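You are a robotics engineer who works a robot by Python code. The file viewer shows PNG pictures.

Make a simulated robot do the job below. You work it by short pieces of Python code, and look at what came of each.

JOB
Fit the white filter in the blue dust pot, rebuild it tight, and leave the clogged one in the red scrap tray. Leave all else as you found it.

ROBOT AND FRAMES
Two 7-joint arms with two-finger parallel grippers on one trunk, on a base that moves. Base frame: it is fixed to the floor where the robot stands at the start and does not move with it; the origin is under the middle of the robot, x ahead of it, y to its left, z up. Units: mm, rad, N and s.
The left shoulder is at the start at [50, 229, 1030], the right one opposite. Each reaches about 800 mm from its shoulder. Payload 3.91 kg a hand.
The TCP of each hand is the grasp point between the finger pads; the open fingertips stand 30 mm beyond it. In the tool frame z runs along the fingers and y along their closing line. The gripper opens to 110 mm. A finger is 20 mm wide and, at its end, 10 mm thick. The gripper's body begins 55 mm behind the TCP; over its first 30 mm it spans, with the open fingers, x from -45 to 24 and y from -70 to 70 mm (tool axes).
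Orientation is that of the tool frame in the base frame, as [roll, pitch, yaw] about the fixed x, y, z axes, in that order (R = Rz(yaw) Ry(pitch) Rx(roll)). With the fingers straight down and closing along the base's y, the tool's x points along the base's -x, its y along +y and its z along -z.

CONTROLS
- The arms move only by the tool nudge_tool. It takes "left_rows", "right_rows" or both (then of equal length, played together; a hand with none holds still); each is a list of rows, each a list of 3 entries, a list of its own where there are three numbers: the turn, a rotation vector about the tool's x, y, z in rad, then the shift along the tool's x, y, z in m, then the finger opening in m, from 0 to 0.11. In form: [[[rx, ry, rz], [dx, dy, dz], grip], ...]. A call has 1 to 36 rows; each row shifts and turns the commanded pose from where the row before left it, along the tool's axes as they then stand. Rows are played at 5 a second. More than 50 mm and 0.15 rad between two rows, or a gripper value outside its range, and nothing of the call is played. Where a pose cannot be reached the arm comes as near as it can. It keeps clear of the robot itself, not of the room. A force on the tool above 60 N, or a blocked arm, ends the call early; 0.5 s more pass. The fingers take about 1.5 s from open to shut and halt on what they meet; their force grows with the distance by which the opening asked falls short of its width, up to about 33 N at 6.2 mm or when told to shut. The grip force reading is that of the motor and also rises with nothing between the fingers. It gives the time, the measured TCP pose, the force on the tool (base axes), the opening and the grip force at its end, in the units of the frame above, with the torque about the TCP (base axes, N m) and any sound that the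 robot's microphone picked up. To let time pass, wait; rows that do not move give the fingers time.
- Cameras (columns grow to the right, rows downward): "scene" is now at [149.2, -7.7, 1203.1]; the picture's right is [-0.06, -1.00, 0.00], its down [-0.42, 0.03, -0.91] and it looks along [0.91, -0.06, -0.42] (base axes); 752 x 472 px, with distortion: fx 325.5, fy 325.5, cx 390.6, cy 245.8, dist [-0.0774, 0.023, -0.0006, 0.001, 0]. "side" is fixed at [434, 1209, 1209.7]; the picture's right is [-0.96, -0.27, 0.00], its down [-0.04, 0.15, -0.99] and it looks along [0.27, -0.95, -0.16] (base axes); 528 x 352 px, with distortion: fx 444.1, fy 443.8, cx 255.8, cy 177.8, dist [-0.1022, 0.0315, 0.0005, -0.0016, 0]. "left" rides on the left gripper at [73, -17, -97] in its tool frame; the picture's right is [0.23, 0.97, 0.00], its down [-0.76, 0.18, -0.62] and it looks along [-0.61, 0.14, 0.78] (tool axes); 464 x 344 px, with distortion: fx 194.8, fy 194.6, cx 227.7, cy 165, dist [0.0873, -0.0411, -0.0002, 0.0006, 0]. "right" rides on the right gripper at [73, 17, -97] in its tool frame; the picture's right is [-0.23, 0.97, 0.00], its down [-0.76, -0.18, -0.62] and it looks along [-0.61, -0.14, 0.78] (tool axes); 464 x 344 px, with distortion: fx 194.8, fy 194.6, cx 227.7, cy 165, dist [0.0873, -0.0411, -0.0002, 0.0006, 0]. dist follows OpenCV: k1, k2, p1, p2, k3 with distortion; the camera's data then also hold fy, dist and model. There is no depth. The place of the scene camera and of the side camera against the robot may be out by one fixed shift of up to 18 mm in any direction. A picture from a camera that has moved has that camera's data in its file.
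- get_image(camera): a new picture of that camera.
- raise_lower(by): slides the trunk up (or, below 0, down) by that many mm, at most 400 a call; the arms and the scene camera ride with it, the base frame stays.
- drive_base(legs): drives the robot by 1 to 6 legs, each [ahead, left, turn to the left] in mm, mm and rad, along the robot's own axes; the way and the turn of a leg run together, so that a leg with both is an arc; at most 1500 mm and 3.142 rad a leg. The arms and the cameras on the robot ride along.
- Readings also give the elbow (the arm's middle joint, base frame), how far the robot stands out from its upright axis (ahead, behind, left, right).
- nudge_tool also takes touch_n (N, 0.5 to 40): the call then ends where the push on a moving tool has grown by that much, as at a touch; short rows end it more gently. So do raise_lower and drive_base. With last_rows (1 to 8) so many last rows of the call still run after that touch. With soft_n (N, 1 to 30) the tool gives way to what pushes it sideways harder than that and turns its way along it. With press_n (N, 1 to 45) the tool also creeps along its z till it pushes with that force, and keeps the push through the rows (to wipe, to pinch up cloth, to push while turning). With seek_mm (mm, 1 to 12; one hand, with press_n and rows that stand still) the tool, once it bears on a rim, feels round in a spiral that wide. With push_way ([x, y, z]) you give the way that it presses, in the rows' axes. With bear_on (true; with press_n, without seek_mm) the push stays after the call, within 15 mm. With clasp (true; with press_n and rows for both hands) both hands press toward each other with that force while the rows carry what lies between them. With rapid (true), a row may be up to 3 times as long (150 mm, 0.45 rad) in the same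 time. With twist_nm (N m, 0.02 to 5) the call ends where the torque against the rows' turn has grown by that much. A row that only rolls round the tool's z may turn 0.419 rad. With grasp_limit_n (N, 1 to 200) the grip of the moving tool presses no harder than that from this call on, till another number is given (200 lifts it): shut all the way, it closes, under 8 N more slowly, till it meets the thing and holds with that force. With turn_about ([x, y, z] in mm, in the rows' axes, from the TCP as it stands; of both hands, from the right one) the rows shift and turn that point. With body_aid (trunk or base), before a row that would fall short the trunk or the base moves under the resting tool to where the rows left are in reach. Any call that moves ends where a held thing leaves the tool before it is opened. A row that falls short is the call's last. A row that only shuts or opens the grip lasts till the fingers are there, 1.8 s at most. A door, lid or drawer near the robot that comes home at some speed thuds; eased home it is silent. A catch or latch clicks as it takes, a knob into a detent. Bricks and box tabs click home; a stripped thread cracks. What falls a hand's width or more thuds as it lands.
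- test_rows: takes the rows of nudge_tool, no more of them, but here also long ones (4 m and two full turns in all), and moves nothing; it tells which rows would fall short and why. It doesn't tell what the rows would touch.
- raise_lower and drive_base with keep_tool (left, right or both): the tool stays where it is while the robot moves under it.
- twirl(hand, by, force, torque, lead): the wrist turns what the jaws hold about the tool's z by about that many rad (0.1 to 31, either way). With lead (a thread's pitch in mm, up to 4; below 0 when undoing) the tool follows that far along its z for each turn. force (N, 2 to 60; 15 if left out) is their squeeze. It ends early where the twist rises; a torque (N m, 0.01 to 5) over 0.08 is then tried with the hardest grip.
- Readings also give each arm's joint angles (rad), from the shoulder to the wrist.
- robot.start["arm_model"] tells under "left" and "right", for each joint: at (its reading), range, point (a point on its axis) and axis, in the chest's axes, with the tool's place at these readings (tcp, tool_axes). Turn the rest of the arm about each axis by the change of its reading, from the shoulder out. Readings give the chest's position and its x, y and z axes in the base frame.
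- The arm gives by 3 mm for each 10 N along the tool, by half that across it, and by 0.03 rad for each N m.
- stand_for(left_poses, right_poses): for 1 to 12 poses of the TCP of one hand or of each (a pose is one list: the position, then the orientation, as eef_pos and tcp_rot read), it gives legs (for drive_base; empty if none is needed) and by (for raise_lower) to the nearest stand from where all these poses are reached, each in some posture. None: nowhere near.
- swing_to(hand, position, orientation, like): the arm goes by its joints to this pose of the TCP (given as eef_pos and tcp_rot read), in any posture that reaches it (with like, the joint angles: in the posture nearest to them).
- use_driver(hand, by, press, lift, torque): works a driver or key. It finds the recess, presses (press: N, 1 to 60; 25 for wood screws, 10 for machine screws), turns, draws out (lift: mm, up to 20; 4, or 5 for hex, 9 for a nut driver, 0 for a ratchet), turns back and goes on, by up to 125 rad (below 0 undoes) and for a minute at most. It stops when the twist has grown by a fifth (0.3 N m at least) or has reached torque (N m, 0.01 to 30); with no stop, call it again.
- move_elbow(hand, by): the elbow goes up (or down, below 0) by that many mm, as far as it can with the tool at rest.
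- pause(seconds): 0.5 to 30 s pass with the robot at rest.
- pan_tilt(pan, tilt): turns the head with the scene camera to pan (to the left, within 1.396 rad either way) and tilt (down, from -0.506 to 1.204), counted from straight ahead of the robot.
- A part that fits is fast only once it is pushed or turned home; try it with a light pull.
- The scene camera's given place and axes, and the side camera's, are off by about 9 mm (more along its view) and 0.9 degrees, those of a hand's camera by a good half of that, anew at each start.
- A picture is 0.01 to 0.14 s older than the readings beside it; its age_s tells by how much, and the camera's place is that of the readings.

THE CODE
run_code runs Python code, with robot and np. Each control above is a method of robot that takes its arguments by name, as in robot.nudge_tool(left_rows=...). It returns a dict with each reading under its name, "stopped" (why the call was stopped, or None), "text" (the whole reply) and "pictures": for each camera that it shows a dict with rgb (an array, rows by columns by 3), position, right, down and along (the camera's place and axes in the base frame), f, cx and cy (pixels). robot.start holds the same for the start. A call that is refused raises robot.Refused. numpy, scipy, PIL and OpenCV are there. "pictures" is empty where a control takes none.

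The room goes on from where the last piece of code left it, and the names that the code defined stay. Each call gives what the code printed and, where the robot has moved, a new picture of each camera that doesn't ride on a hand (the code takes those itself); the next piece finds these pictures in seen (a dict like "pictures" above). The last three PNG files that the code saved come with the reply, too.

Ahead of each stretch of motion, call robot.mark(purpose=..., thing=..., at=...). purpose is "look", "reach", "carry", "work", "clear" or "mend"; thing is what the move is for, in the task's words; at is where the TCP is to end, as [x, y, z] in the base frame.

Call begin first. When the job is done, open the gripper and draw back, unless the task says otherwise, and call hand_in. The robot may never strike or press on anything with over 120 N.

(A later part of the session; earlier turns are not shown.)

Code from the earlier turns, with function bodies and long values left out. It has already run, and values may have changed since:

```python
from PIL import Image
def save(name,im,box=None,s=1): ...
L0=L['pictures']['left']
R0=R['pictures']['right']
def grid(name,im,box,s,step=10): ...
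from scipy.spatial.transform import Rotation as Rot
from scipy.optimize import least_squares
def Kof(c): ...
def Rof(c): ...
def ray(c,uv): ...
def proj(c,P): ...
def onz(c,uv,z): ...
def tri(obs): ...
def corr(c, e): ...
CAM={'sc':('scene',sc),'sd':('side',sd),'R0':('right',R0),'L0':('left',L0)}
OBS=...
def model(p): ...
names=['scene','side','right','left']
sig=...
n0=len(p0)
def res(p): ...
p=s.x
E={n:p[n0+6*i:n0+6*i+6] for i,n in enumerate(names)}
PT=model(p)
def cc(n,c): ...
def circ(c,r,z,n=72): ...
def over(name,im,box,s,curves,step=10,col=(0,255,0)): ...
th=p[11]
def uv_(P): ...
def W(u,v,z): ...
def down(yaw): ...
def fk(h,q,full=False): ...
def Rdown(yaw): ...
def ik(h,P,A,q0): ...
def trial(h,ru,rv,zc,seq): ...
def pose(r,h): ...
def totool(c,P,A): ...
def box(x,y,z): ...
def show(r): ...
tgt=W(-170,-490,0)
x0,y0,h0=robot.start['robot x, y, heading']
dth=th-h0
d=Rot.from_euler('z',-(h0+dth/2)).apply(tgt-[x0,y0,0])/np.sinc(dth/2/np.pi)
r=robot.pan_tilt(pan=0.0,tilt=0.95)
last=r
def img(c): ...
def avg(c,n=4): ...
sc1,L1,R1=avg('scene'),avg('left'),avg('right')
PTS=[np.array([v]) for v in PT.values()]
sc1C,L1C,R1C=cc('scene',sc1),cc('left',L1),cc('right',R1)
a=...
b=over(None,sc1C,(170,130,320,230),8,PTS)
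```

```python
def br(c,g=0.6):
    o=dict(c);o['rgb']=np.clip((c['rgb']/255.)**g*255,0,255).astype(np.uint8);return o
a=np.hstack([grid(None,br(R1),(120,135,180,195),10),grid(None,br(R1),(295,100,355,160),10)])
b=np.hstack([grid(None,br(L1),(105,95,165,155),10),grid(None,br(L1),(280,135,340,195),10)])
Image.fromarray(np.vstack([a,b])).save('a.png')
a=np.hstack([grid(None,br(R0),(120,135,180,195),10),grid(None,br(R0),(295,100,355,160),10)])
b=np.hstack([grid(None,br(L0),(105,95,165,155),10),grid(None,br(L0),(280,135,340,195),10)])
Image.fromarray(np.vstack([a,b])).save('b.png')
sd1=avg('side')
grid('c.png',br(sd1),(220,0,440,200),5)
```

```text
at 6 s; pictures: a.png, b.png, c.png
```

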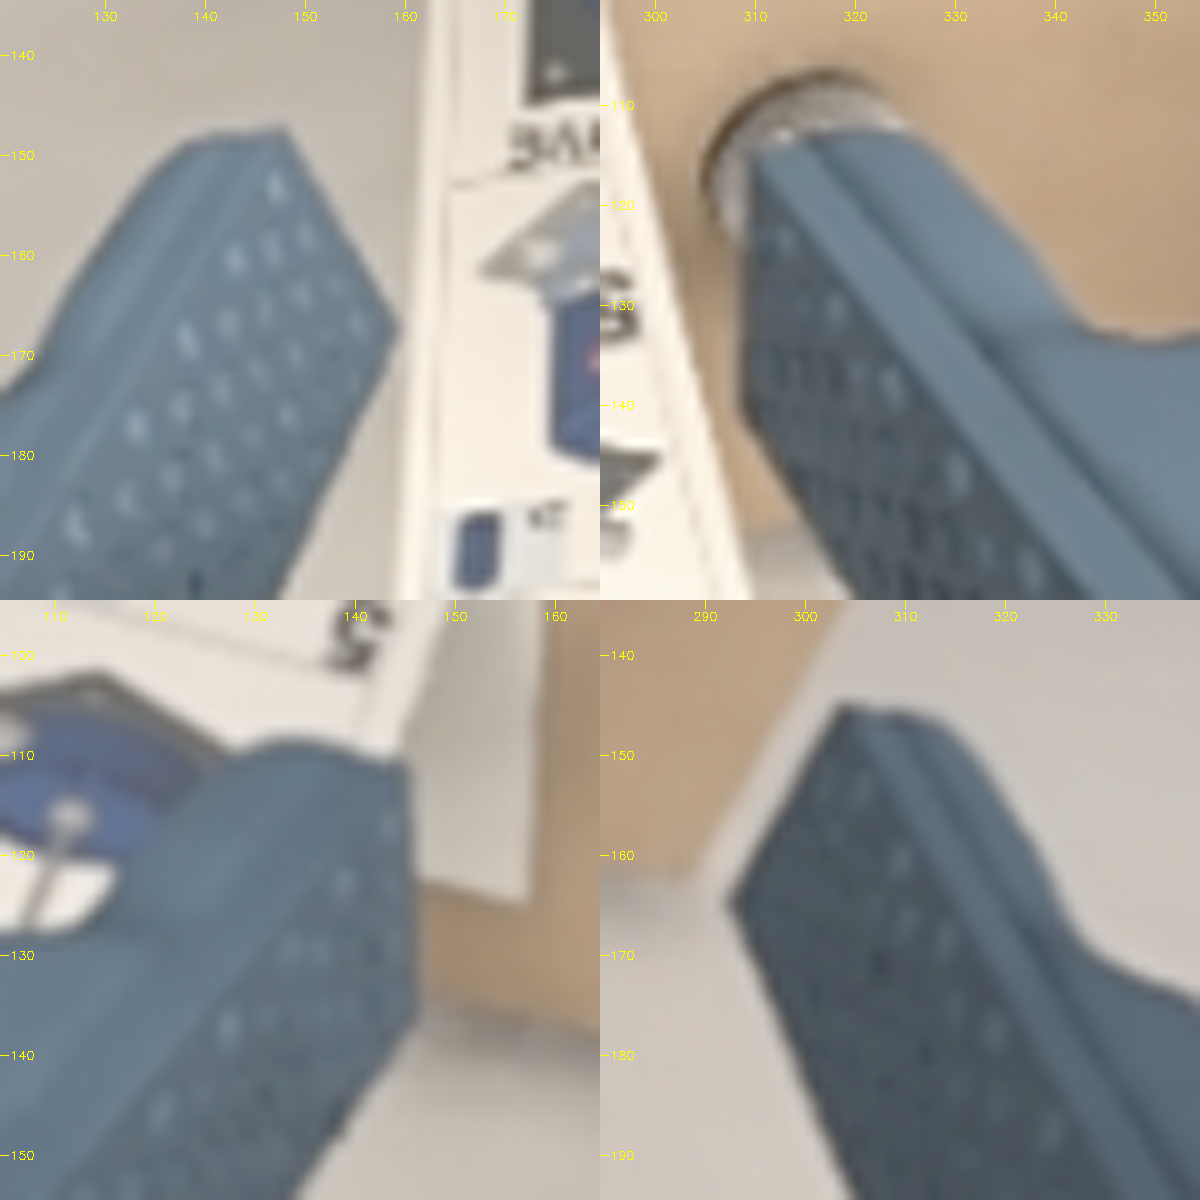

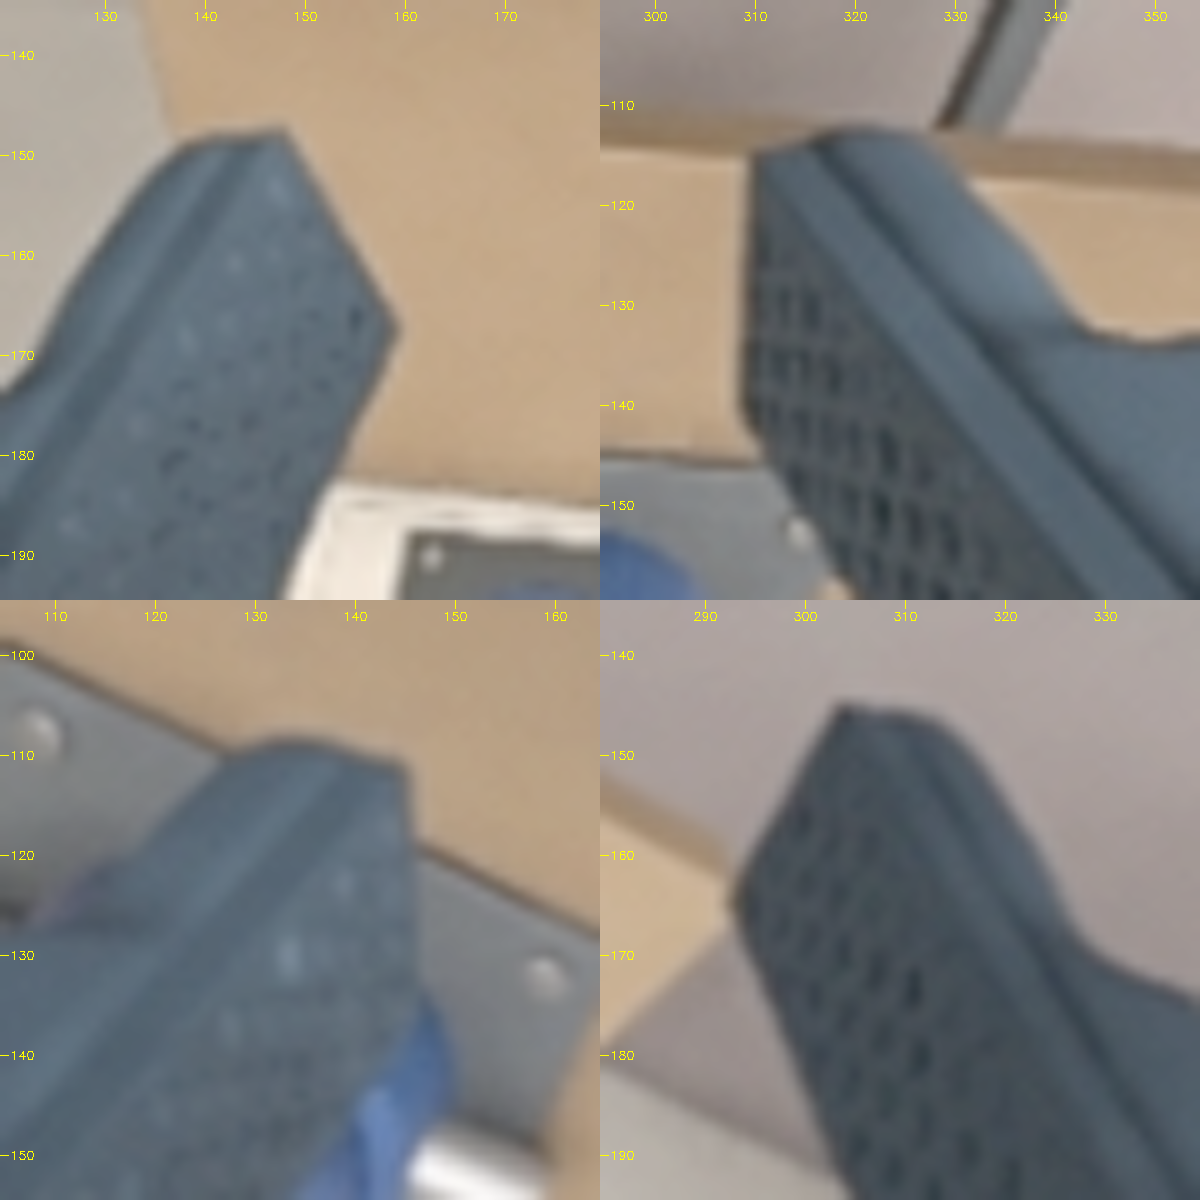

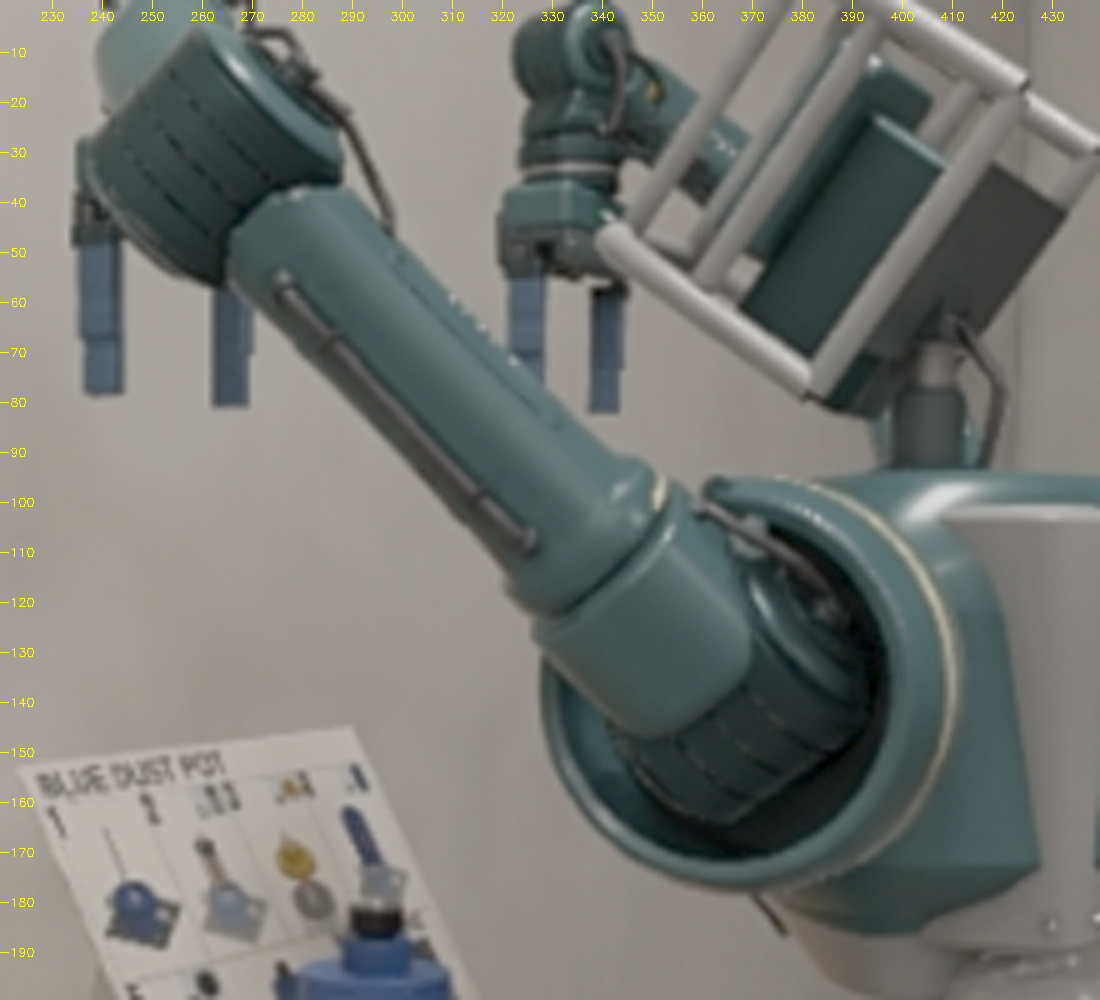

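```python
CAM.update({'sc1':('scene',sc1),'R1':('right',R1),'L1':('left',L1)})
OBS+=[('tip','sc1',(373.4,223.8)),('BR','sc1',(427.2,262.8)),('bBR','sc1',(418.4,268.5)),('FR','sc1',(432.7,357.3)),('bFR','sc1',(421.9,346)),('BL','sc1',(332,261.8)),
('TFL','sc1',(24.8,417.3)),('TFR','sc1',(727.3,425.3)),('TBL','sc1',(179.7,151)),
('lTL','sc1',(198,209.4)),('lTR','sc1',(241,209.5)),('lBL','sc1',(203,217.7)),('lBR','sc1',(245.2,218)),
('tip','R1',(334.9,51.2)),('FR','R1',(269.9,7.8)),('bFR','R1',(277,13.6)),('bBR','R1',(279.3,71.3)),('BR','R1',(273.9,78)),
('BL','L1',(201,50.2)),('bBL','L1',(195.6,41.3)),('BR','L1',(138,32.2)),
('fil','L1',(176.6,111.1)),('fil','sc1',(356.6,164.9)),('fil','sd',(225.3,210.7)),
('cTL','sc1',(402.5,40.8)),('cTL','sd',(223,153)),('cTL','sc',(441,158)),
('cBL','L1',(160.3,63.3)),('cBL','R1',(293.4,93.6)),('cBL','sc',(423.3,284.5)),('cBL','R0',(269.5,195.2))]
FREE=['lTL','lTR','lBL','lBR','yFL','yFR','yBL','yBR','fil','cTL','cBL']
RT0=totool(R0,*pose(robot.start,'right'));LT0=totool(L0,*pose(robot.start,'left'))
print(RT0['position'],LT0['position'])
FING=[('right',1,-1,(148,147.1)),('right',-1,-1,(159.5,167.2)),('right',1,1,(309.4,114.8)),('right',-1,1,(308.4,140.8)),
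('left',1,-1,(145.2,110.9)),('left',-1,-1,(146.4,136.3)),('left',1,1,(303.5,144.9)),('left',-1,1,(292.3,164.7))]
SDF=[]
for (rr,h,sy,uv) in [(last,'left',1,(240.2,78.6)),(last,'left',-1,(265.8,81.0)),(last,'right',-1,(340.5,82.1)),(robot.start,'left',1,(396.4,129.9)),(robot.start,'right',1,(421,121))]:
    SDF.append((pose(rr,h),sy,uv))
def fit(verbose=True):
    global E,PT,p,n0
    p0=list(p[:14])
    for n in FREE: p0+=list(tri([(CAM[c][1],uv) for m,c,uv in OBS if m==n])[0])
    n0=len(p0);p0=np.array(p0+[0]*24+[28,10,55]+[0]*(6*len(CAM)),float)
    def res(p):
        P=model(p);E={n:p[n0+6*i:n0+6*i+6] for i,n in enumerate(names)};r=[]
        zt,hw,hy=p[n0+24:n0+27];J=p[n0+27:].reshape(-1,6)
        C={k:corr(c,E[n]+J[i]) for i,(k,(n,c)) in enumerate(CAM.items())}
        for n,c,uv in OBS: r+=list((proj(C[c],P[n])[0]-uv)/(0.35 if n[0]!='y' else 1.0))
        TT={'right':corr(RT0,E['right']),'left':corr(LT0,E['left'])}
        for h,sx,sy,uv in FING: r+=list((proj(TT[h],[sx*hw,sy*hy,zt])[0]-uv)/0.3)
        for (Pp,A),sy,uv in SDF: r+=list((proj(C['sd'],Pp+A@[0,sy*60,zt])[0]-uv)/0.6)
        for n in names: r+=list(E[n]/sig[n])
        r+=list((J/[.6,.6,.6,.001,.001,.001]).ravel())
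        r+=[(p[6]-p[2]-5)/1.5,(zt-29)/2,(hw-10)/.5,(hy-55)/.5]
        return np.array(r)
    s=least_squares(res,p0,x_scale='jac');p=s.x
    sdv=np.sqrt(np.diag(np.linalg.inv(s.jac.T@s.jac)))
    E={n:p[n0+6*i:n0+6*i+6] for i,n in enumerate(names)};PT=model(p)
    print(p[:14],sdv[:14],s.cost,'finger',p[n0+24:n0+27],sdv[n0+24:n0+27])
    for n in names: print(n,E[n][:3],E[n][3:]*57.3)
    for k in ['tip']+FREE[8:]: print(k,PT[k],uv_(PT[k]))
    if verbose: print((s.fun[:2*(len(OBS)+len(FING)+len(SDF))]).round(1))
fit()
```

```text
[ 71.62  15.74 -97.02] [ 71.54 -14.66 -99.08]
[ 655.59  -61.92  803.49   -0.31   79.03   63.88  810.07  815.29 1007.93  640.61  435.38   -0.32  935.43  546.55] [0.76 1.01 1.35 0.   0.2  0.19 1.36 1.36 1.31 1.1  1.5  0.   1.86 1.42] 45.73184618510033 finger [25.41  9.68 56.25] [1.26 0.1  0.33]
scene [ 3.51 -3.69  1.2 ] [-0.33  0.26 -0.3 ]
side [ 6.75 -1.13 -0.25] [0.39 0.55 0.13]
right [ 1.7  -3.3   1.13] [ 0.24 -0.1  -0.39]
left [-0.06 -2.38 -0.34] [ 0.04 -0.13 -0.12]
tip [ 655.59  -61.92 1007.93] [ 166.06 -472.01]
fil [881.29 -92.04 893.9 ] [ 389.83 -429.93]
cTL [ 920.2  -182.44 1068.73] [ 455.09 -503.59]
cBL [ 778.58 -129.1   810.09] [ 303.9  -497.29]
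[ 0.7 -0.7 -0.5  0.8  0.1  0.3 -0.3 -0.5 -0.9  0.3 -0.3  1.  -0.2  0.3 -0.2  0.3  0.1  1.  -0.3 -1.1 -0.5 -0.3  0.3  0.   0.   1.2 -0.   0.4  0.4  0.3  0.2
 -0.2 -0.2  1.5 -0.8  0.2  0.5  0.8 -1.2  0.6  0.6 -1.7 -0.5  1.   1.   0.5  0.4 -0.1  0.9 -1.3  0.5 -0.4  0.4  0.7  0.6 -0.2  1.3  0.4 -0.2 -0.1  0.4  0.1
  0.2 -0.6 -0.1  0.4  0.2 -0.2  0.9 -0.3  0.6  0.9 -0.5  0.3 -0.3 -0.5 -0.1 -1.3  0.1  0.6 -0.7 -0.1 -0.8 -0.8 -0.   0.  -0.  -0.   0.  -0.2  0.1  0.2  0.
 -0.4  0.1  0.3 -0.   0.1 -0.  -0.1 -0.4  0.4 -1.5 -0.8 -0.5  0.2  0.6  1.1  0.2 -0.4  0.3 -0.4 -0.5 -0.6  0.4 -0.5  0.6  0.  -0.7 -0.3  0.3  0.1  0.3  0.4
  0.7  0.6  0.1 -0.2 -0.3 -0.3  0.   0.9  0.3 -0.1  0.1 -0.8  0.2 -1.   0.5  1.2  0.2 -1.2  0.5  0.2  0.1 -0.7  1.1  0.9  0.1  0.2 -0.1  0.2 -0.1 -0.4 -1.
  0.4 -1.2 -0.  -1.8 -0.5 -0.3 -0.7 -0.4 -0.4  0.4  0.4  0.2  0.7 -0.2 -0.7  0.5  0.4 -0.2 -0.   0.2 -0.8 -0.7  0.2  0.5 -0.6 -0.3 -0.4  0.2 -0.5  0.4  0.3
 -0.  -0.8]
at 6 s; pictures: none, as the robot has not moved
```

```python
from scipy.interpolate import PchipInterpolator, CubicSpline
def yawof(A): return np.arctan2(-A[1,0],-A[0,0])
def bez(pts,n=400):
    from math import comb
    pts=np.array(pts,float);k=len(pts)-1;t=np.linspace(0,1,n)[:,None]
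    return sum(comb(k,i)*t**i*(1-t)**(k-i)*pts[i] for i in range(k+1))
def rounded(pts,rad=40):
    pts=[np.array(q,float) for q in pts];out=[pts[0][None]]
    for i in range(1,len(pts)-1):
        a,b,c=pts[i-1:i+2];r_=rad[i-1] if hasattr(rad,'__len__') else rad
        la,lc=np.linalg.norm(a-b),np.linalg.norm(c-b)
        ra=min(r_,la*(0.98 if i==1 else .5));rc=min(r_,lc*(0.98 if i==len(pts)-2 else .5))
        out.append(bez([b+(a-b)/la*ra,b,b+(c-b)/lc*rc],40))
    out.append(pts[-1][None]);return np.vstack(out)
def plan(h,pts,yaw=None,grip=None,step=35,n=None,rad=40,start=None,tw=(0,1),gw=(0,1),g0=None,A1=None,ease=True):
    P0,A0=start if start is not None else pose(last,h)
    C=rounded([P0]+list(pts),rad);s=np.r_[0,np.cumsum(np.linalg.norm(np.diff(C,axis=0),axis=1))]
    if A1 is None: A1=A0 if yaw is None else Rdown(yaw)
    rv=Rot.from_matrix(A0.T@A1).as_rotvec()
    if g0 is None: g0=GR[h]
    if grip is None: grip=g0
    def prof(n):
        w=np.ones(n)
        if ease and n>=4: w[0]=.5;w[-1]=.35;w[-2]=.75
        return np.r_[0,np.cumsum(w)]/w.sum()
    if n is None:
        n=1
        while np.diff(prof(n)).max()*s[-1]>step or np.diff(prof(n)).max()*np.linalg.norm(rv)/(tw[1]-tw[0])>0.14: n+=1
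    f=prof(n);rows=[];Pp,Ap=P0,A0
    for x in f[1:]:
        P=np.array([np.interp(x*s[-1],s,C[:,k]) for k in range(3)])
        A=A0@Rot.from_rotvec(rv*np.clip((x-tw[0])/(tw[1]-tw[0]),0,1)).as_matrix()
        g=g0+(grip-g0)*np.clip((x-gw[0])/(gw[1]-gw[0]),0,1)
        rows.append([Rot.from_matrix(Ap.T@A).as_rotvec().tolist(),(Ap.T@(P-Pp)/1000).tolist(),float(g)/1000]);Pp,Ap=P,A
    return rows
GR={'left':110,'right':110}
def brief(r,hs=('left','right')):
    print('t',r['time'],'stopped:',r['stopped'])
    for h in hs:
        P,A=pose(r,h);print(' ',h,P,'uv',uv_(P),'yaw %.3f'%yawof(A),'tilt',(A[:2,2]*1000).round(0),'F',r[h+'_contact_force'],'M',r[h+'_moment'],'gap',r[h+'_finger_gap'],r[h+'_grip_force'],'q',r[h+'_joint angles'])
    ex=[l for l in r['text'].split('\n') if not any(l.startswith(k) for k in ('left_','right_','time','trunk','robot x','stands','chest','head'))]
    if ex: print(ex)
def go(left=None,right=None,**kw):
    global last
    a={}
    if left: a['left_rows']=left;GR['left']=left[-1][2]*1000
    if right: a['right_rows']=right;GR['right']=right[-1][2]*1000
    last=robot.nudge_tool(**a,**kw);brief(last,[h for h,x in (('left',left),('right',right)) if x]);return last
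pot=PT['tip'][:2].copy()
YN=-0.312
rr=plan('right',[[pot[0],pot[1],1170],[pot[0],pot[1],1070]],yaw=YN,grip=56,rad=80,n=13)
lr=plan('left',[W(185,-215,1260),W(175,-215,1130)],yaw=th,grip=80,rad=80,n=13)
print(robot.test_rows(left_rows=lr,right_rows=rr)['text'])
```

```text
every row is in reach
at 6 s; pictures: scene, side
```

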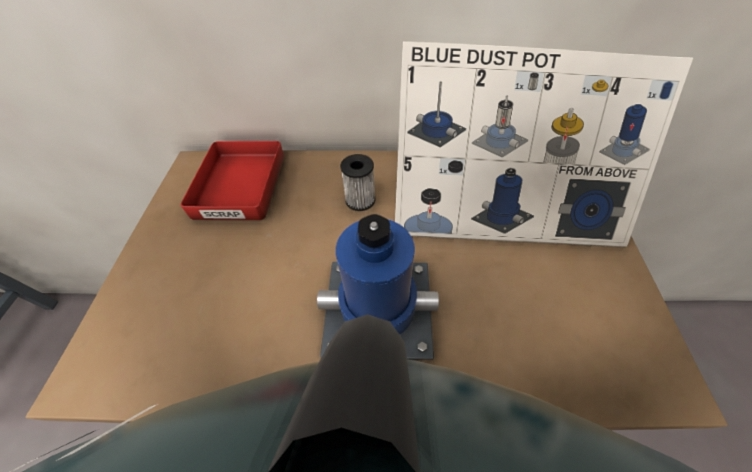

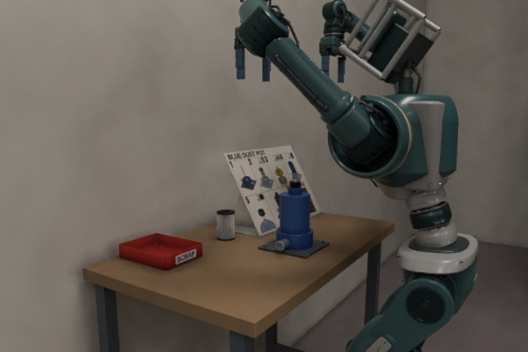

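```python
robot.mark(purpose='reach',thing='black nut of the blue dust pot',at=[pot[0],pot[1],1018])
go(lr,rr)
R2=avg('right');R2C=cc('right',R2)
cur=[circ(pot,17,1003),circ(pot,20,989),circ(pot,44,967),circ(pot,4,1008,24)]
over('a.png',R2C,(140,10,340,190),6,cur)
```

```text
t 9.2 stopped: None
  left [ 743.9  177.9 1129.6] uv [ 174.81 -216.6 ] yaw -0.321 tilt [ 3. -3.] F [-0.1, 0.2, 1.0] M [-0.02, 0.04, 0.05] gap 79.7 0.0 q [2.438, 1.101, -1.979, 2.08, -1.066, 1.719, -2.213]
  right [ 657.   -62.6 1072.7] uv [ 167.61 -472.22] yaw -0.313 tilt [-2.  1.] F [-0.5, -0.5, 0.5] M [0.0, 0.04, 0.03] gap 56.7 0.1 q [2.314, 0.185, -1.941, 1.874, -0.888, 1.222, -1.719]
["left joints allow a turn about the tool's z of: [0.873, -5.411]", "right joints allow a turn about the tool's z of: [3.142, -1.396]"]
at 9 s; pictures: scene, side, a.png
```

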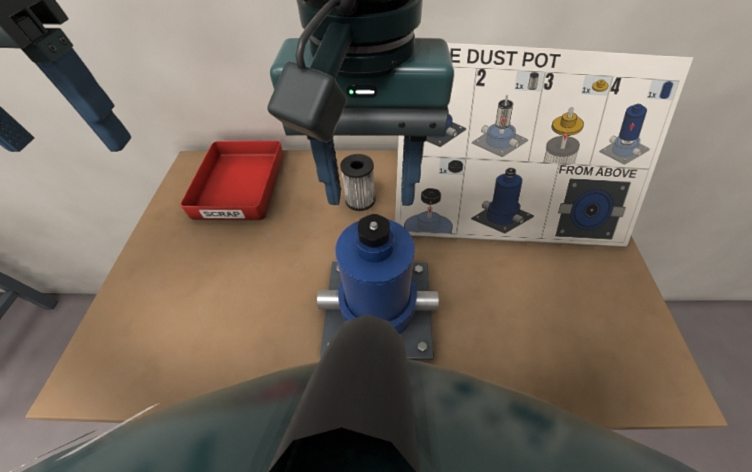

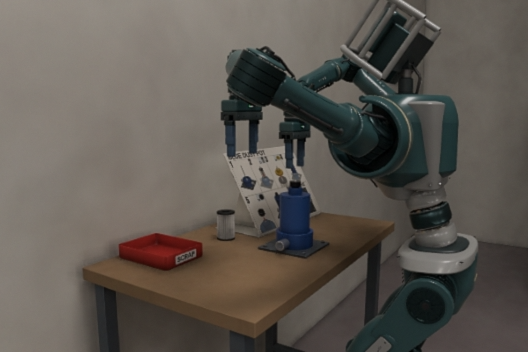

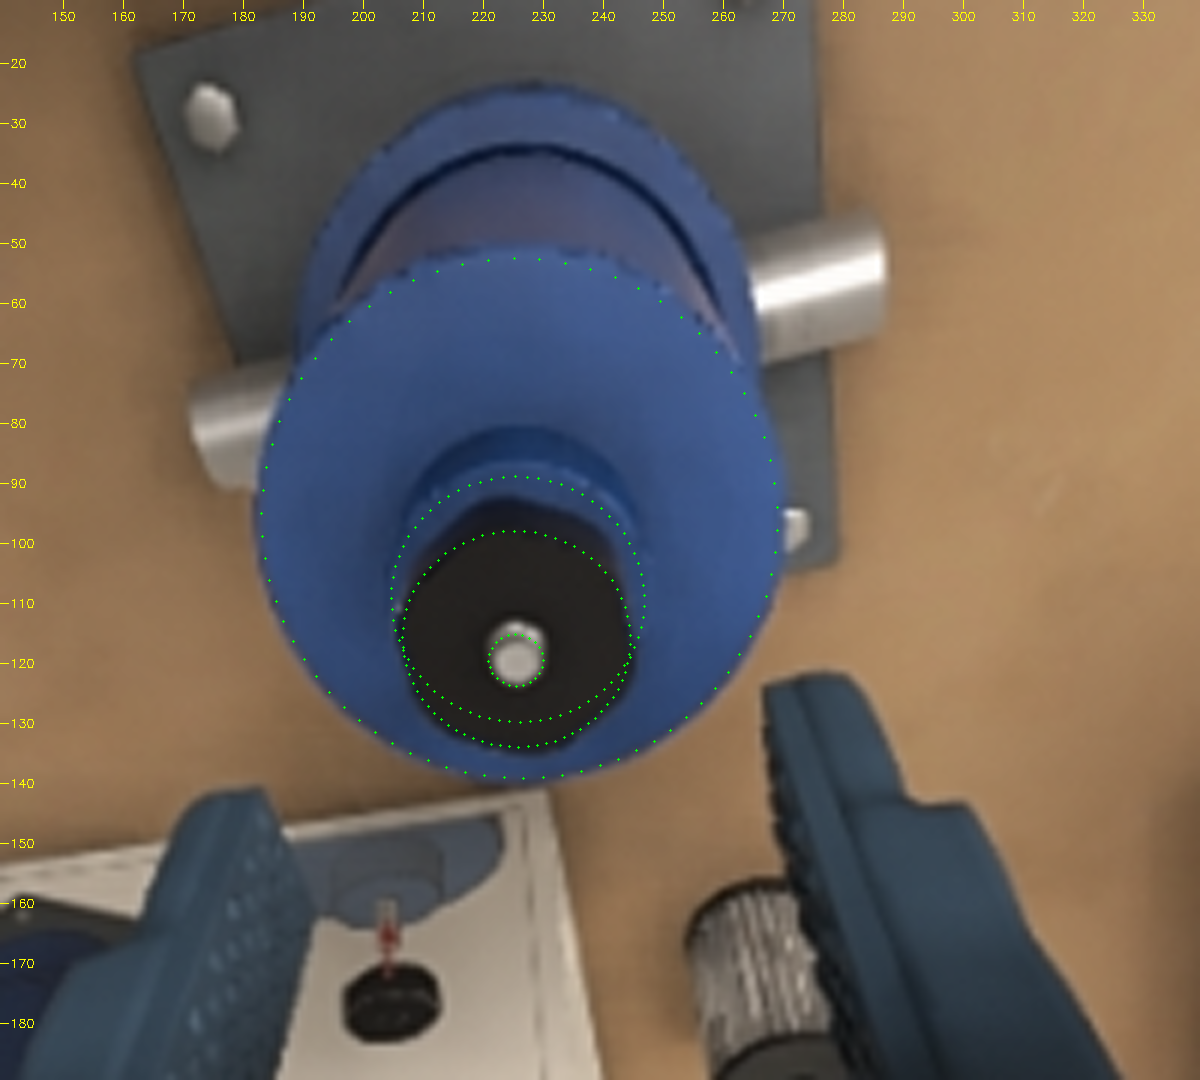

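```python
def tcp_from_cam(c,h):
    T=RT0 if h=='right' else LT0
    A=Rof(c).T@Rof(T);return np.array(c['position'])-A@T['position'],A
print(tcp_from_cam(R2,'right')[0])
sc2=avg('scene');sd2=avg('side')
Pp,A=tcp_from_cam(R2,'right')
def fingers(Pp,A,g,zt=25.4): return [Pp+box((-9.7,9.7),(s*(g/2+1.2),s*(g/2+5)),(0,zt))@A.T for s in (1,-1)]
cur=[circ(pot,17,1003),circ(pot,20,989),circ(pot,20,967),circ(pot,44,967),circ(pot,4,1008,24)]
over('a.png',br(cc('scene',sc2)),(310,160,440,290),8,cur+fingers(Pp,A,56.7))
over('b.png',br(cc('side',sd2)),(270,130,325,205),14,cur+fingers(Pp,A,56.7))
grid('c.png',br(R2,.45),(190,70,265,145),13)
```

```text
[ 656.55  -60.72 1073.45]
at 9 s; pictures: a.png, b.png, c.png
```

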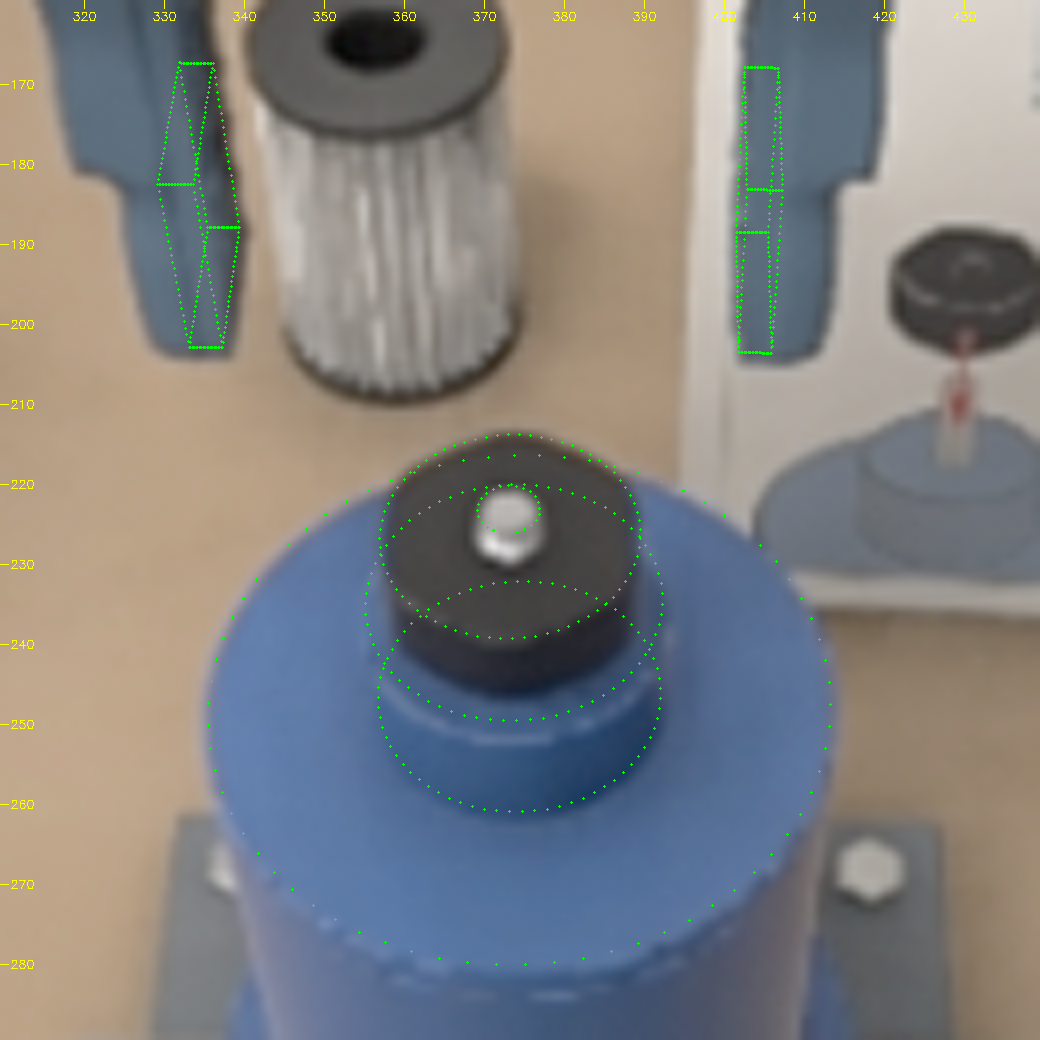

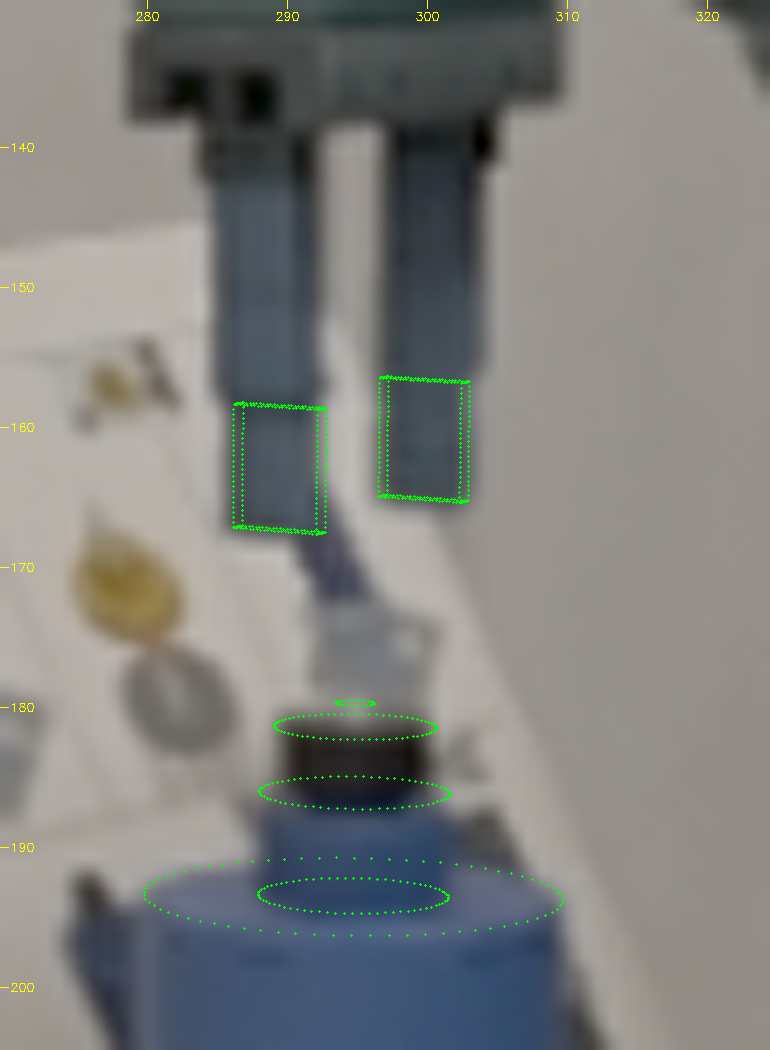

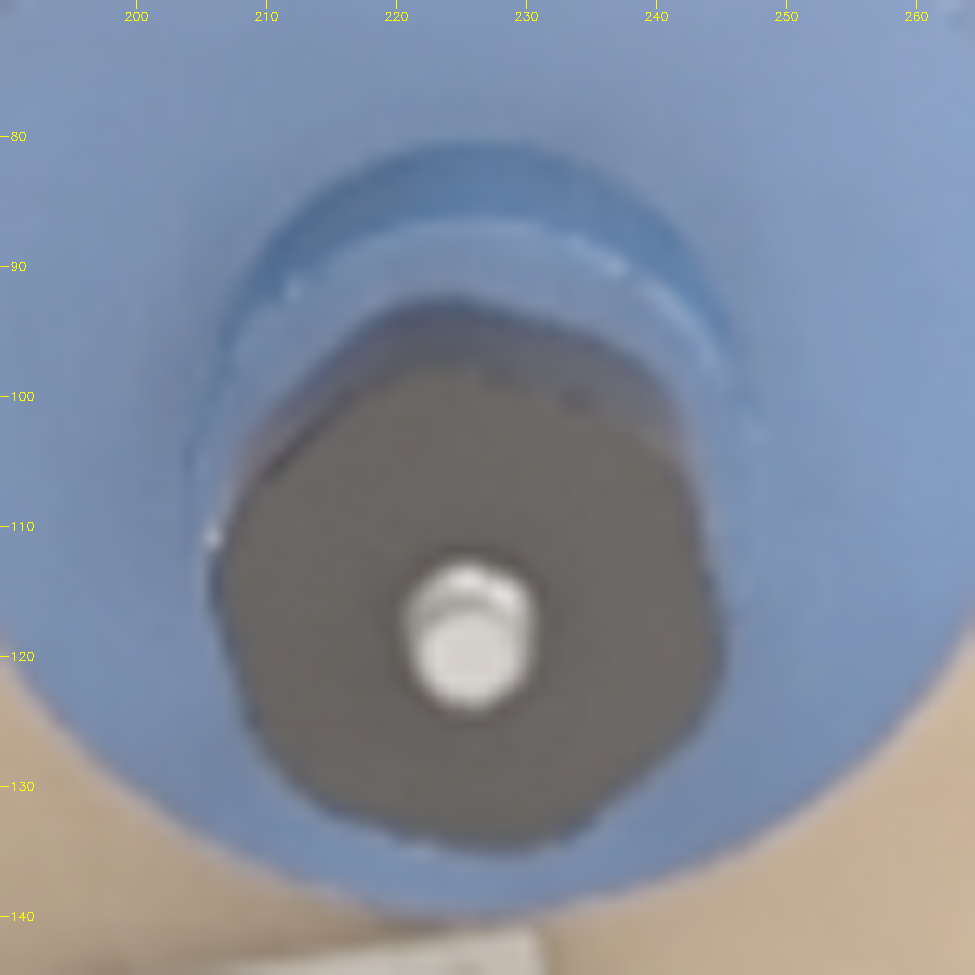

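```python
L2=avg('left')
r_drive=r
for nm,c,rd,h in [('R0',R0,robot.start,'right'),('R1',R1,r_drive,'right'),('R2',R2,last,'right'),('L0',L0,robot.start,'left'),('L1',L1,r_drive,'left'),('L2',L2,last,'left')]:
    T=totool(c,*pose(rd,h));Pf,Af=fk(h,rd[h+'_joint angles']);Ac=np.array(rd['chest axes']).T
    print(nm,T['position'],np.round(Rof(T)[2]*1000),'read',pose(rd,h)[0],'cam',tcp_from_cam(c,h)[0],'fk',Ac@Pf+rd['chest position'],rd['chest position'])
def integ(P,A,rows):
    for rv,d,g in rows: P=P+A@np.array(d)*1000;A=A@Rot.from_rotvec(rv).as_matrix()
    return P,A
print(integ(*tcp_from_cam(R1,'right'),rr)[0],integ(*tcp_from_cam(L1,'left'),lr)[0])
```

```text
R0 [ 71.62  15.74 -97.02] [-607. -140.  782.] read [ 304.5 -176.4 1209.2] cam [ 304.5 -176.4 1209.2] fk [ 304.36 -177.1  1207.82] [0.2, 0.4, 1029.1]
R1 [ 71.31  17.49 -97.07] [-608. -143.  781.] read [ 565.7 -233.3 1329.1] cam [ 566.5  -232.08 1329.26] fk [ 566.47 -234.92 1328.38] [331.2, 27.2, 1149.5]
R2 [ 72.49  17.58 -97.84] [-606. -141.  783.] read [ 657.   -62.6 1072.7] cam [ 656.55  -60.72 1073.45] fk [ 657.5   -64.03 1071.69] [331.3, 27.2, 1149.3]
L0 [ 71.54 -14.66 -99.08] [-606.  139.  783.] read [ 385.2  158.5 1194.9] cam [ 385.2  158.5 1194.9] fk [ 385.42  158.86 1195.12] [0.2, 0.4, 1029.1]
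L1 [ 71.21 -15.74 -97.92] [-608.  141.  781.] read [ 746.2   61.7 1315.9] cam [ 746.47   60.66 1314.95] fk [ 746.61   59.12 1315.34] [331.2, 27.2, 1149.5]
L2 [ 72.75 -16.32 -96.47] [-606.  142.  783.] read [ 743.9  177.9 1129.6] cam [ 742.31  177.05 1127.  ] fk [ 743.83  176.86 1128.94] [331.3, 27.2, 1149.3]
[ 657.18  -61.37 1070.01] [ 745.49  178.6  1129.23]
at 9 s; pictures: none, as the robot has not moved
```

```python
RTc=corr(RT0,E['right']);LTc=corr(LT0,E['left'])
q=onz(RTc,(225.6,119.9),64.7);print('tip in tool',q)
Pp,A=pose(last,'right')
print('tip in base',Pp+A@q)
print('hex corners',[onz(RTc,uv,69.7)[:2] for uv in [(223.5,97.5),(241.5,104),(244.8,123),(229,135),(210.5,128),(206.3,110.5)]])
tgt=Pp+A@q;tgt[2]=1016.5
rr=plan('right',[tgt],yaw=YN,grip=46,n=5)
go(None,rr)
R3=avg('right');o=dict(RTc);o['rgb']=br(R3)['rgb']
z=last['right_eef_pos'][2]
over('a.png',o,(160,90,300,230),7,[circ((0,0),4,z-1008,24),circ((0,0),17,z-1003),circ((0,0),20,z-986)])
```

```text
tip in tool [ 0.42 -1.42 64.7 ]
tip in base [ 656.05  -63.75 1008.  ]
hex corners [array([17.95,  0.77]), array([ 9.28, 14.47]), array([-8.63, 14.36]), array([-17.59,  -2.34]), array([ -6.7 , -17.55]), array([ 10.28, -16.5 ])]
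t 10.6 stopped: None
  right [ 657.1  -63.8 1013.3] uv [ 168.08 -473.33] yaw -0.314 tilt [ 2. -2.] F [0.3, 0.9, -0.5] M [-0.01, 0.0, 0.02] gap 46.0 0.0 q [2.246, 0.14, -2.037, 1.936, -0.997, 1.077, -1.656]
["right joints allow a turn about the tool's z of: [3.142, -1.396]"]
at 11 s; pictures: scene, side, a.png
```

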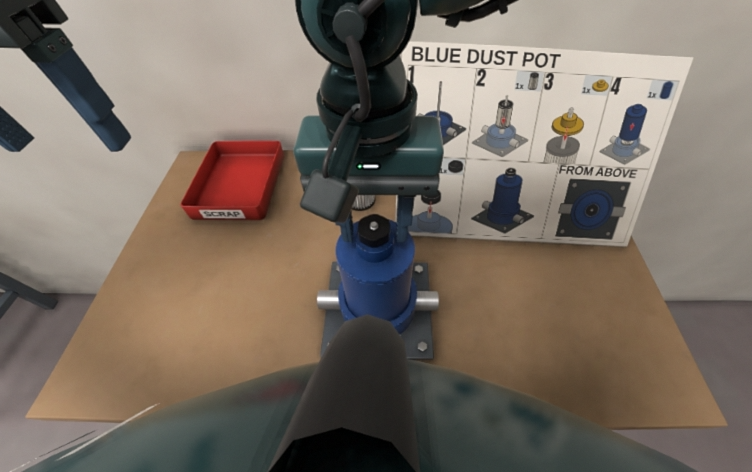

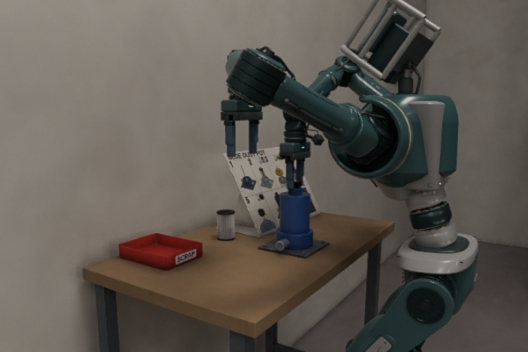

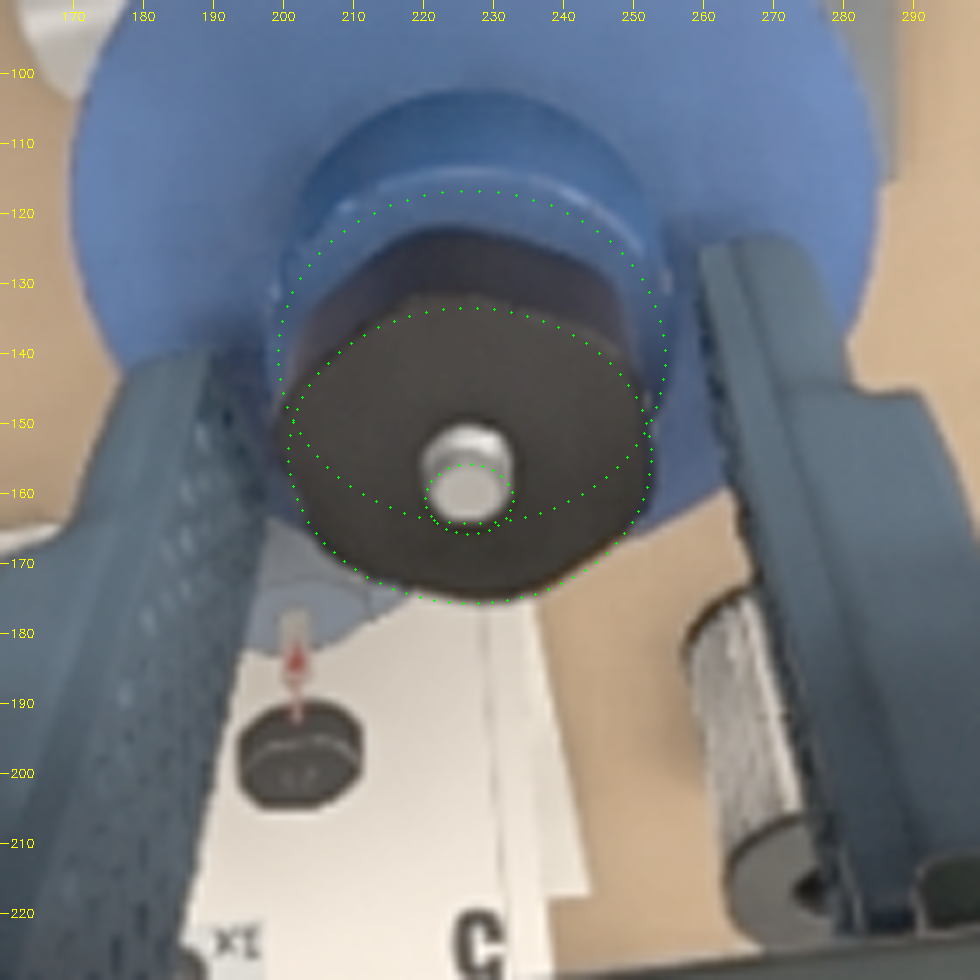

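```python
CMD={'right':(np.array([656.6,-63.6,1013.6]),Rdown(YN)),'left':(W(175,-215,1130),Rdown(th))}
_plan=plan
def plan(h,pts,**kw):
    kw.setdefault('start',CMD[h]);return _plan(h,pts,**kw)
def go(left=None,right=None,**kw):
    global last
    a={}
    if left: a['left_rows']=left;GR['left']=left[-1][2]*1000
    if right: a['right_rows']=right;GR['right']=right[-1][2]*1000
    last=robot.nudge_tool(**a,**kw)
    hs=[h for h,x in (('left',left),('right',right)) if x]
    for h in hs:
        if last['stopped'] or 'press_n' in kw or 'soft_n' in kw: CMD[h]=pose(last,h)
        else: CMD[h]=integ(*CMD[h],a[h+'_rows'])
    brief(last,hs);print('  cmd',[CMD[h][0] for h in hs]);return last
def still(g,n=1): return [[[0,0,0],[0,0,0],g/1000]]*n
robot.mark(purpose='work',thing='black nut of the blue dust pot',at=[655.9,-63.4,1016])
rr=plan('right',[[655.9,-63.4,1016]],grip=42,n=1)+still(0,1)+still(0,2)
go(None,rr)
R4=avg('right');o=dict(RTc);o['rgb']=br(R4)['rgb']
z=last['right_eef_pos'][2]
over('a.png',o,(160,90,300,230),7,[circ((0,0),4,z-1008,24),circ((0,0),17,z-1003)])
```

```text
t 12.3 stopped: None
  right [ 656.2  -63.3 1014.8] uv [ 167.07 -473.13] yaw -0.314 tilt [ 4. -3.] F [3.6, 0.7, -0.1] M [0.04, 0.08, -0.02] gap 35.2 33.2 q [2.25, 0.141, -2.033, 1.937, -0.995, 1.079, -1.655]
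["right joints allow a turn about the tool's z of: [3.142, -1.396]"]
  cmd [array([ 655.9,  -63.4, 1016. ])]
at 12 s; pictures: scene, side, a.png
```

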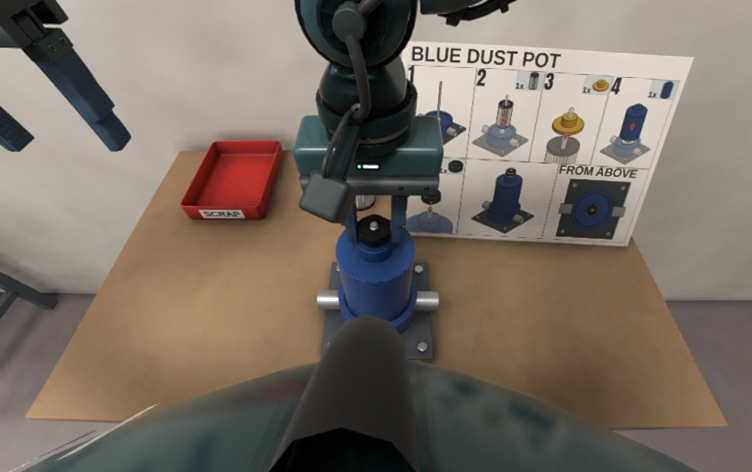

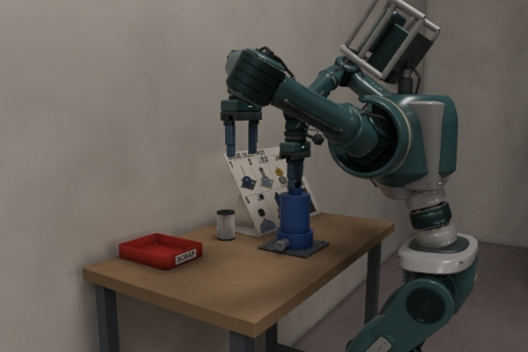

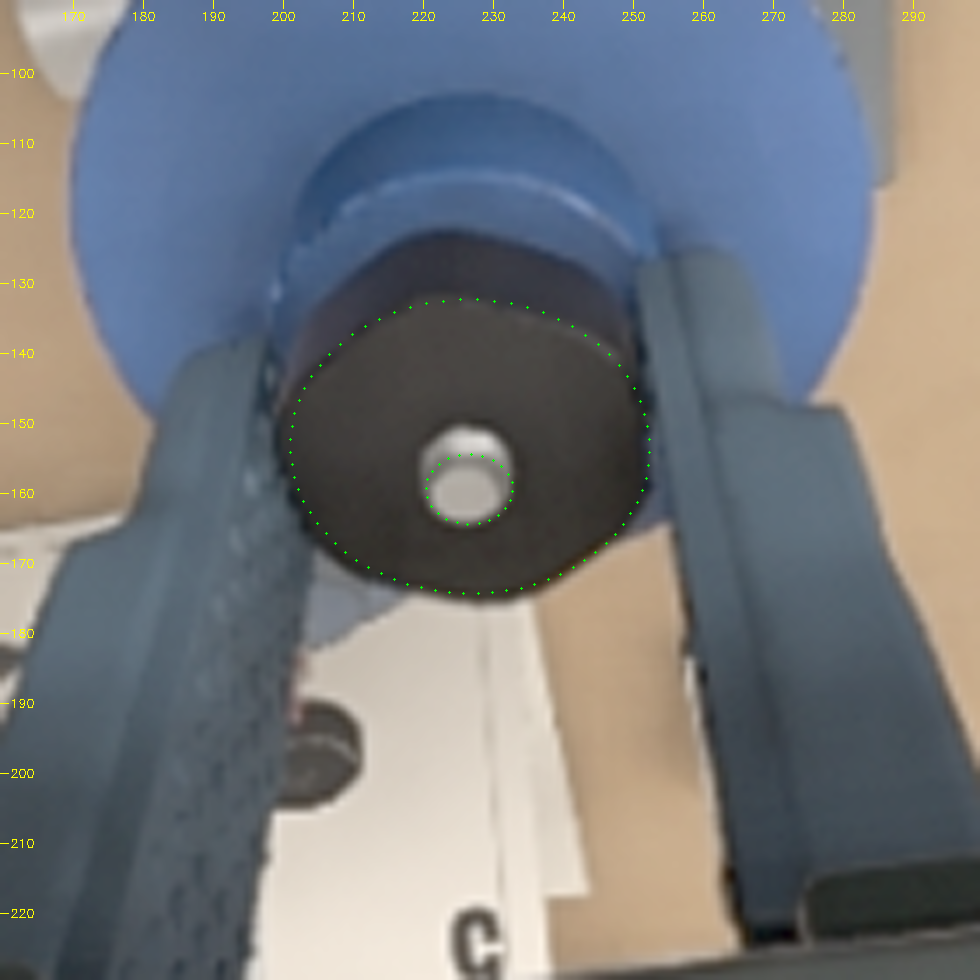

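```python
rr=[[[0,0,-a],[0,0,-a/6.283*0.0015],0.0] for a in (0.06,0.1,0.14,0.2,0.25,0.25,0.15)]
go(None,rr)
R5=avg('right');o=dict(RTc);o['rgb']=br(R5)['rgb']
z=last['right_eef_pos'][2]
over('a.png',o,(160,90,300,230),7,[circ((0,0),4,z-1008,24),circ((0,0),17,z-1003)])
```

```text
t 14.1 stopped: None
  right [ 657.2  -63.4 1014.2] uv [ 168.05 -472.92] yaw 0.832 tilt [5. 3.] F [4.7, -0.3, -0.6] M [0.22, -0.01, -0.07] gap 35.2 33.2 q [2.082, 0.209, -1.876, 1.941, -1.154, 1.232, -2.702]
["right joints allow a turn about the tool's z of: [4.363, -0.349]"]
  cmd [array([ 655.9 ,  -63.4 , 1016.27])]
at 14 s; pictures: scene, side, a.png
```

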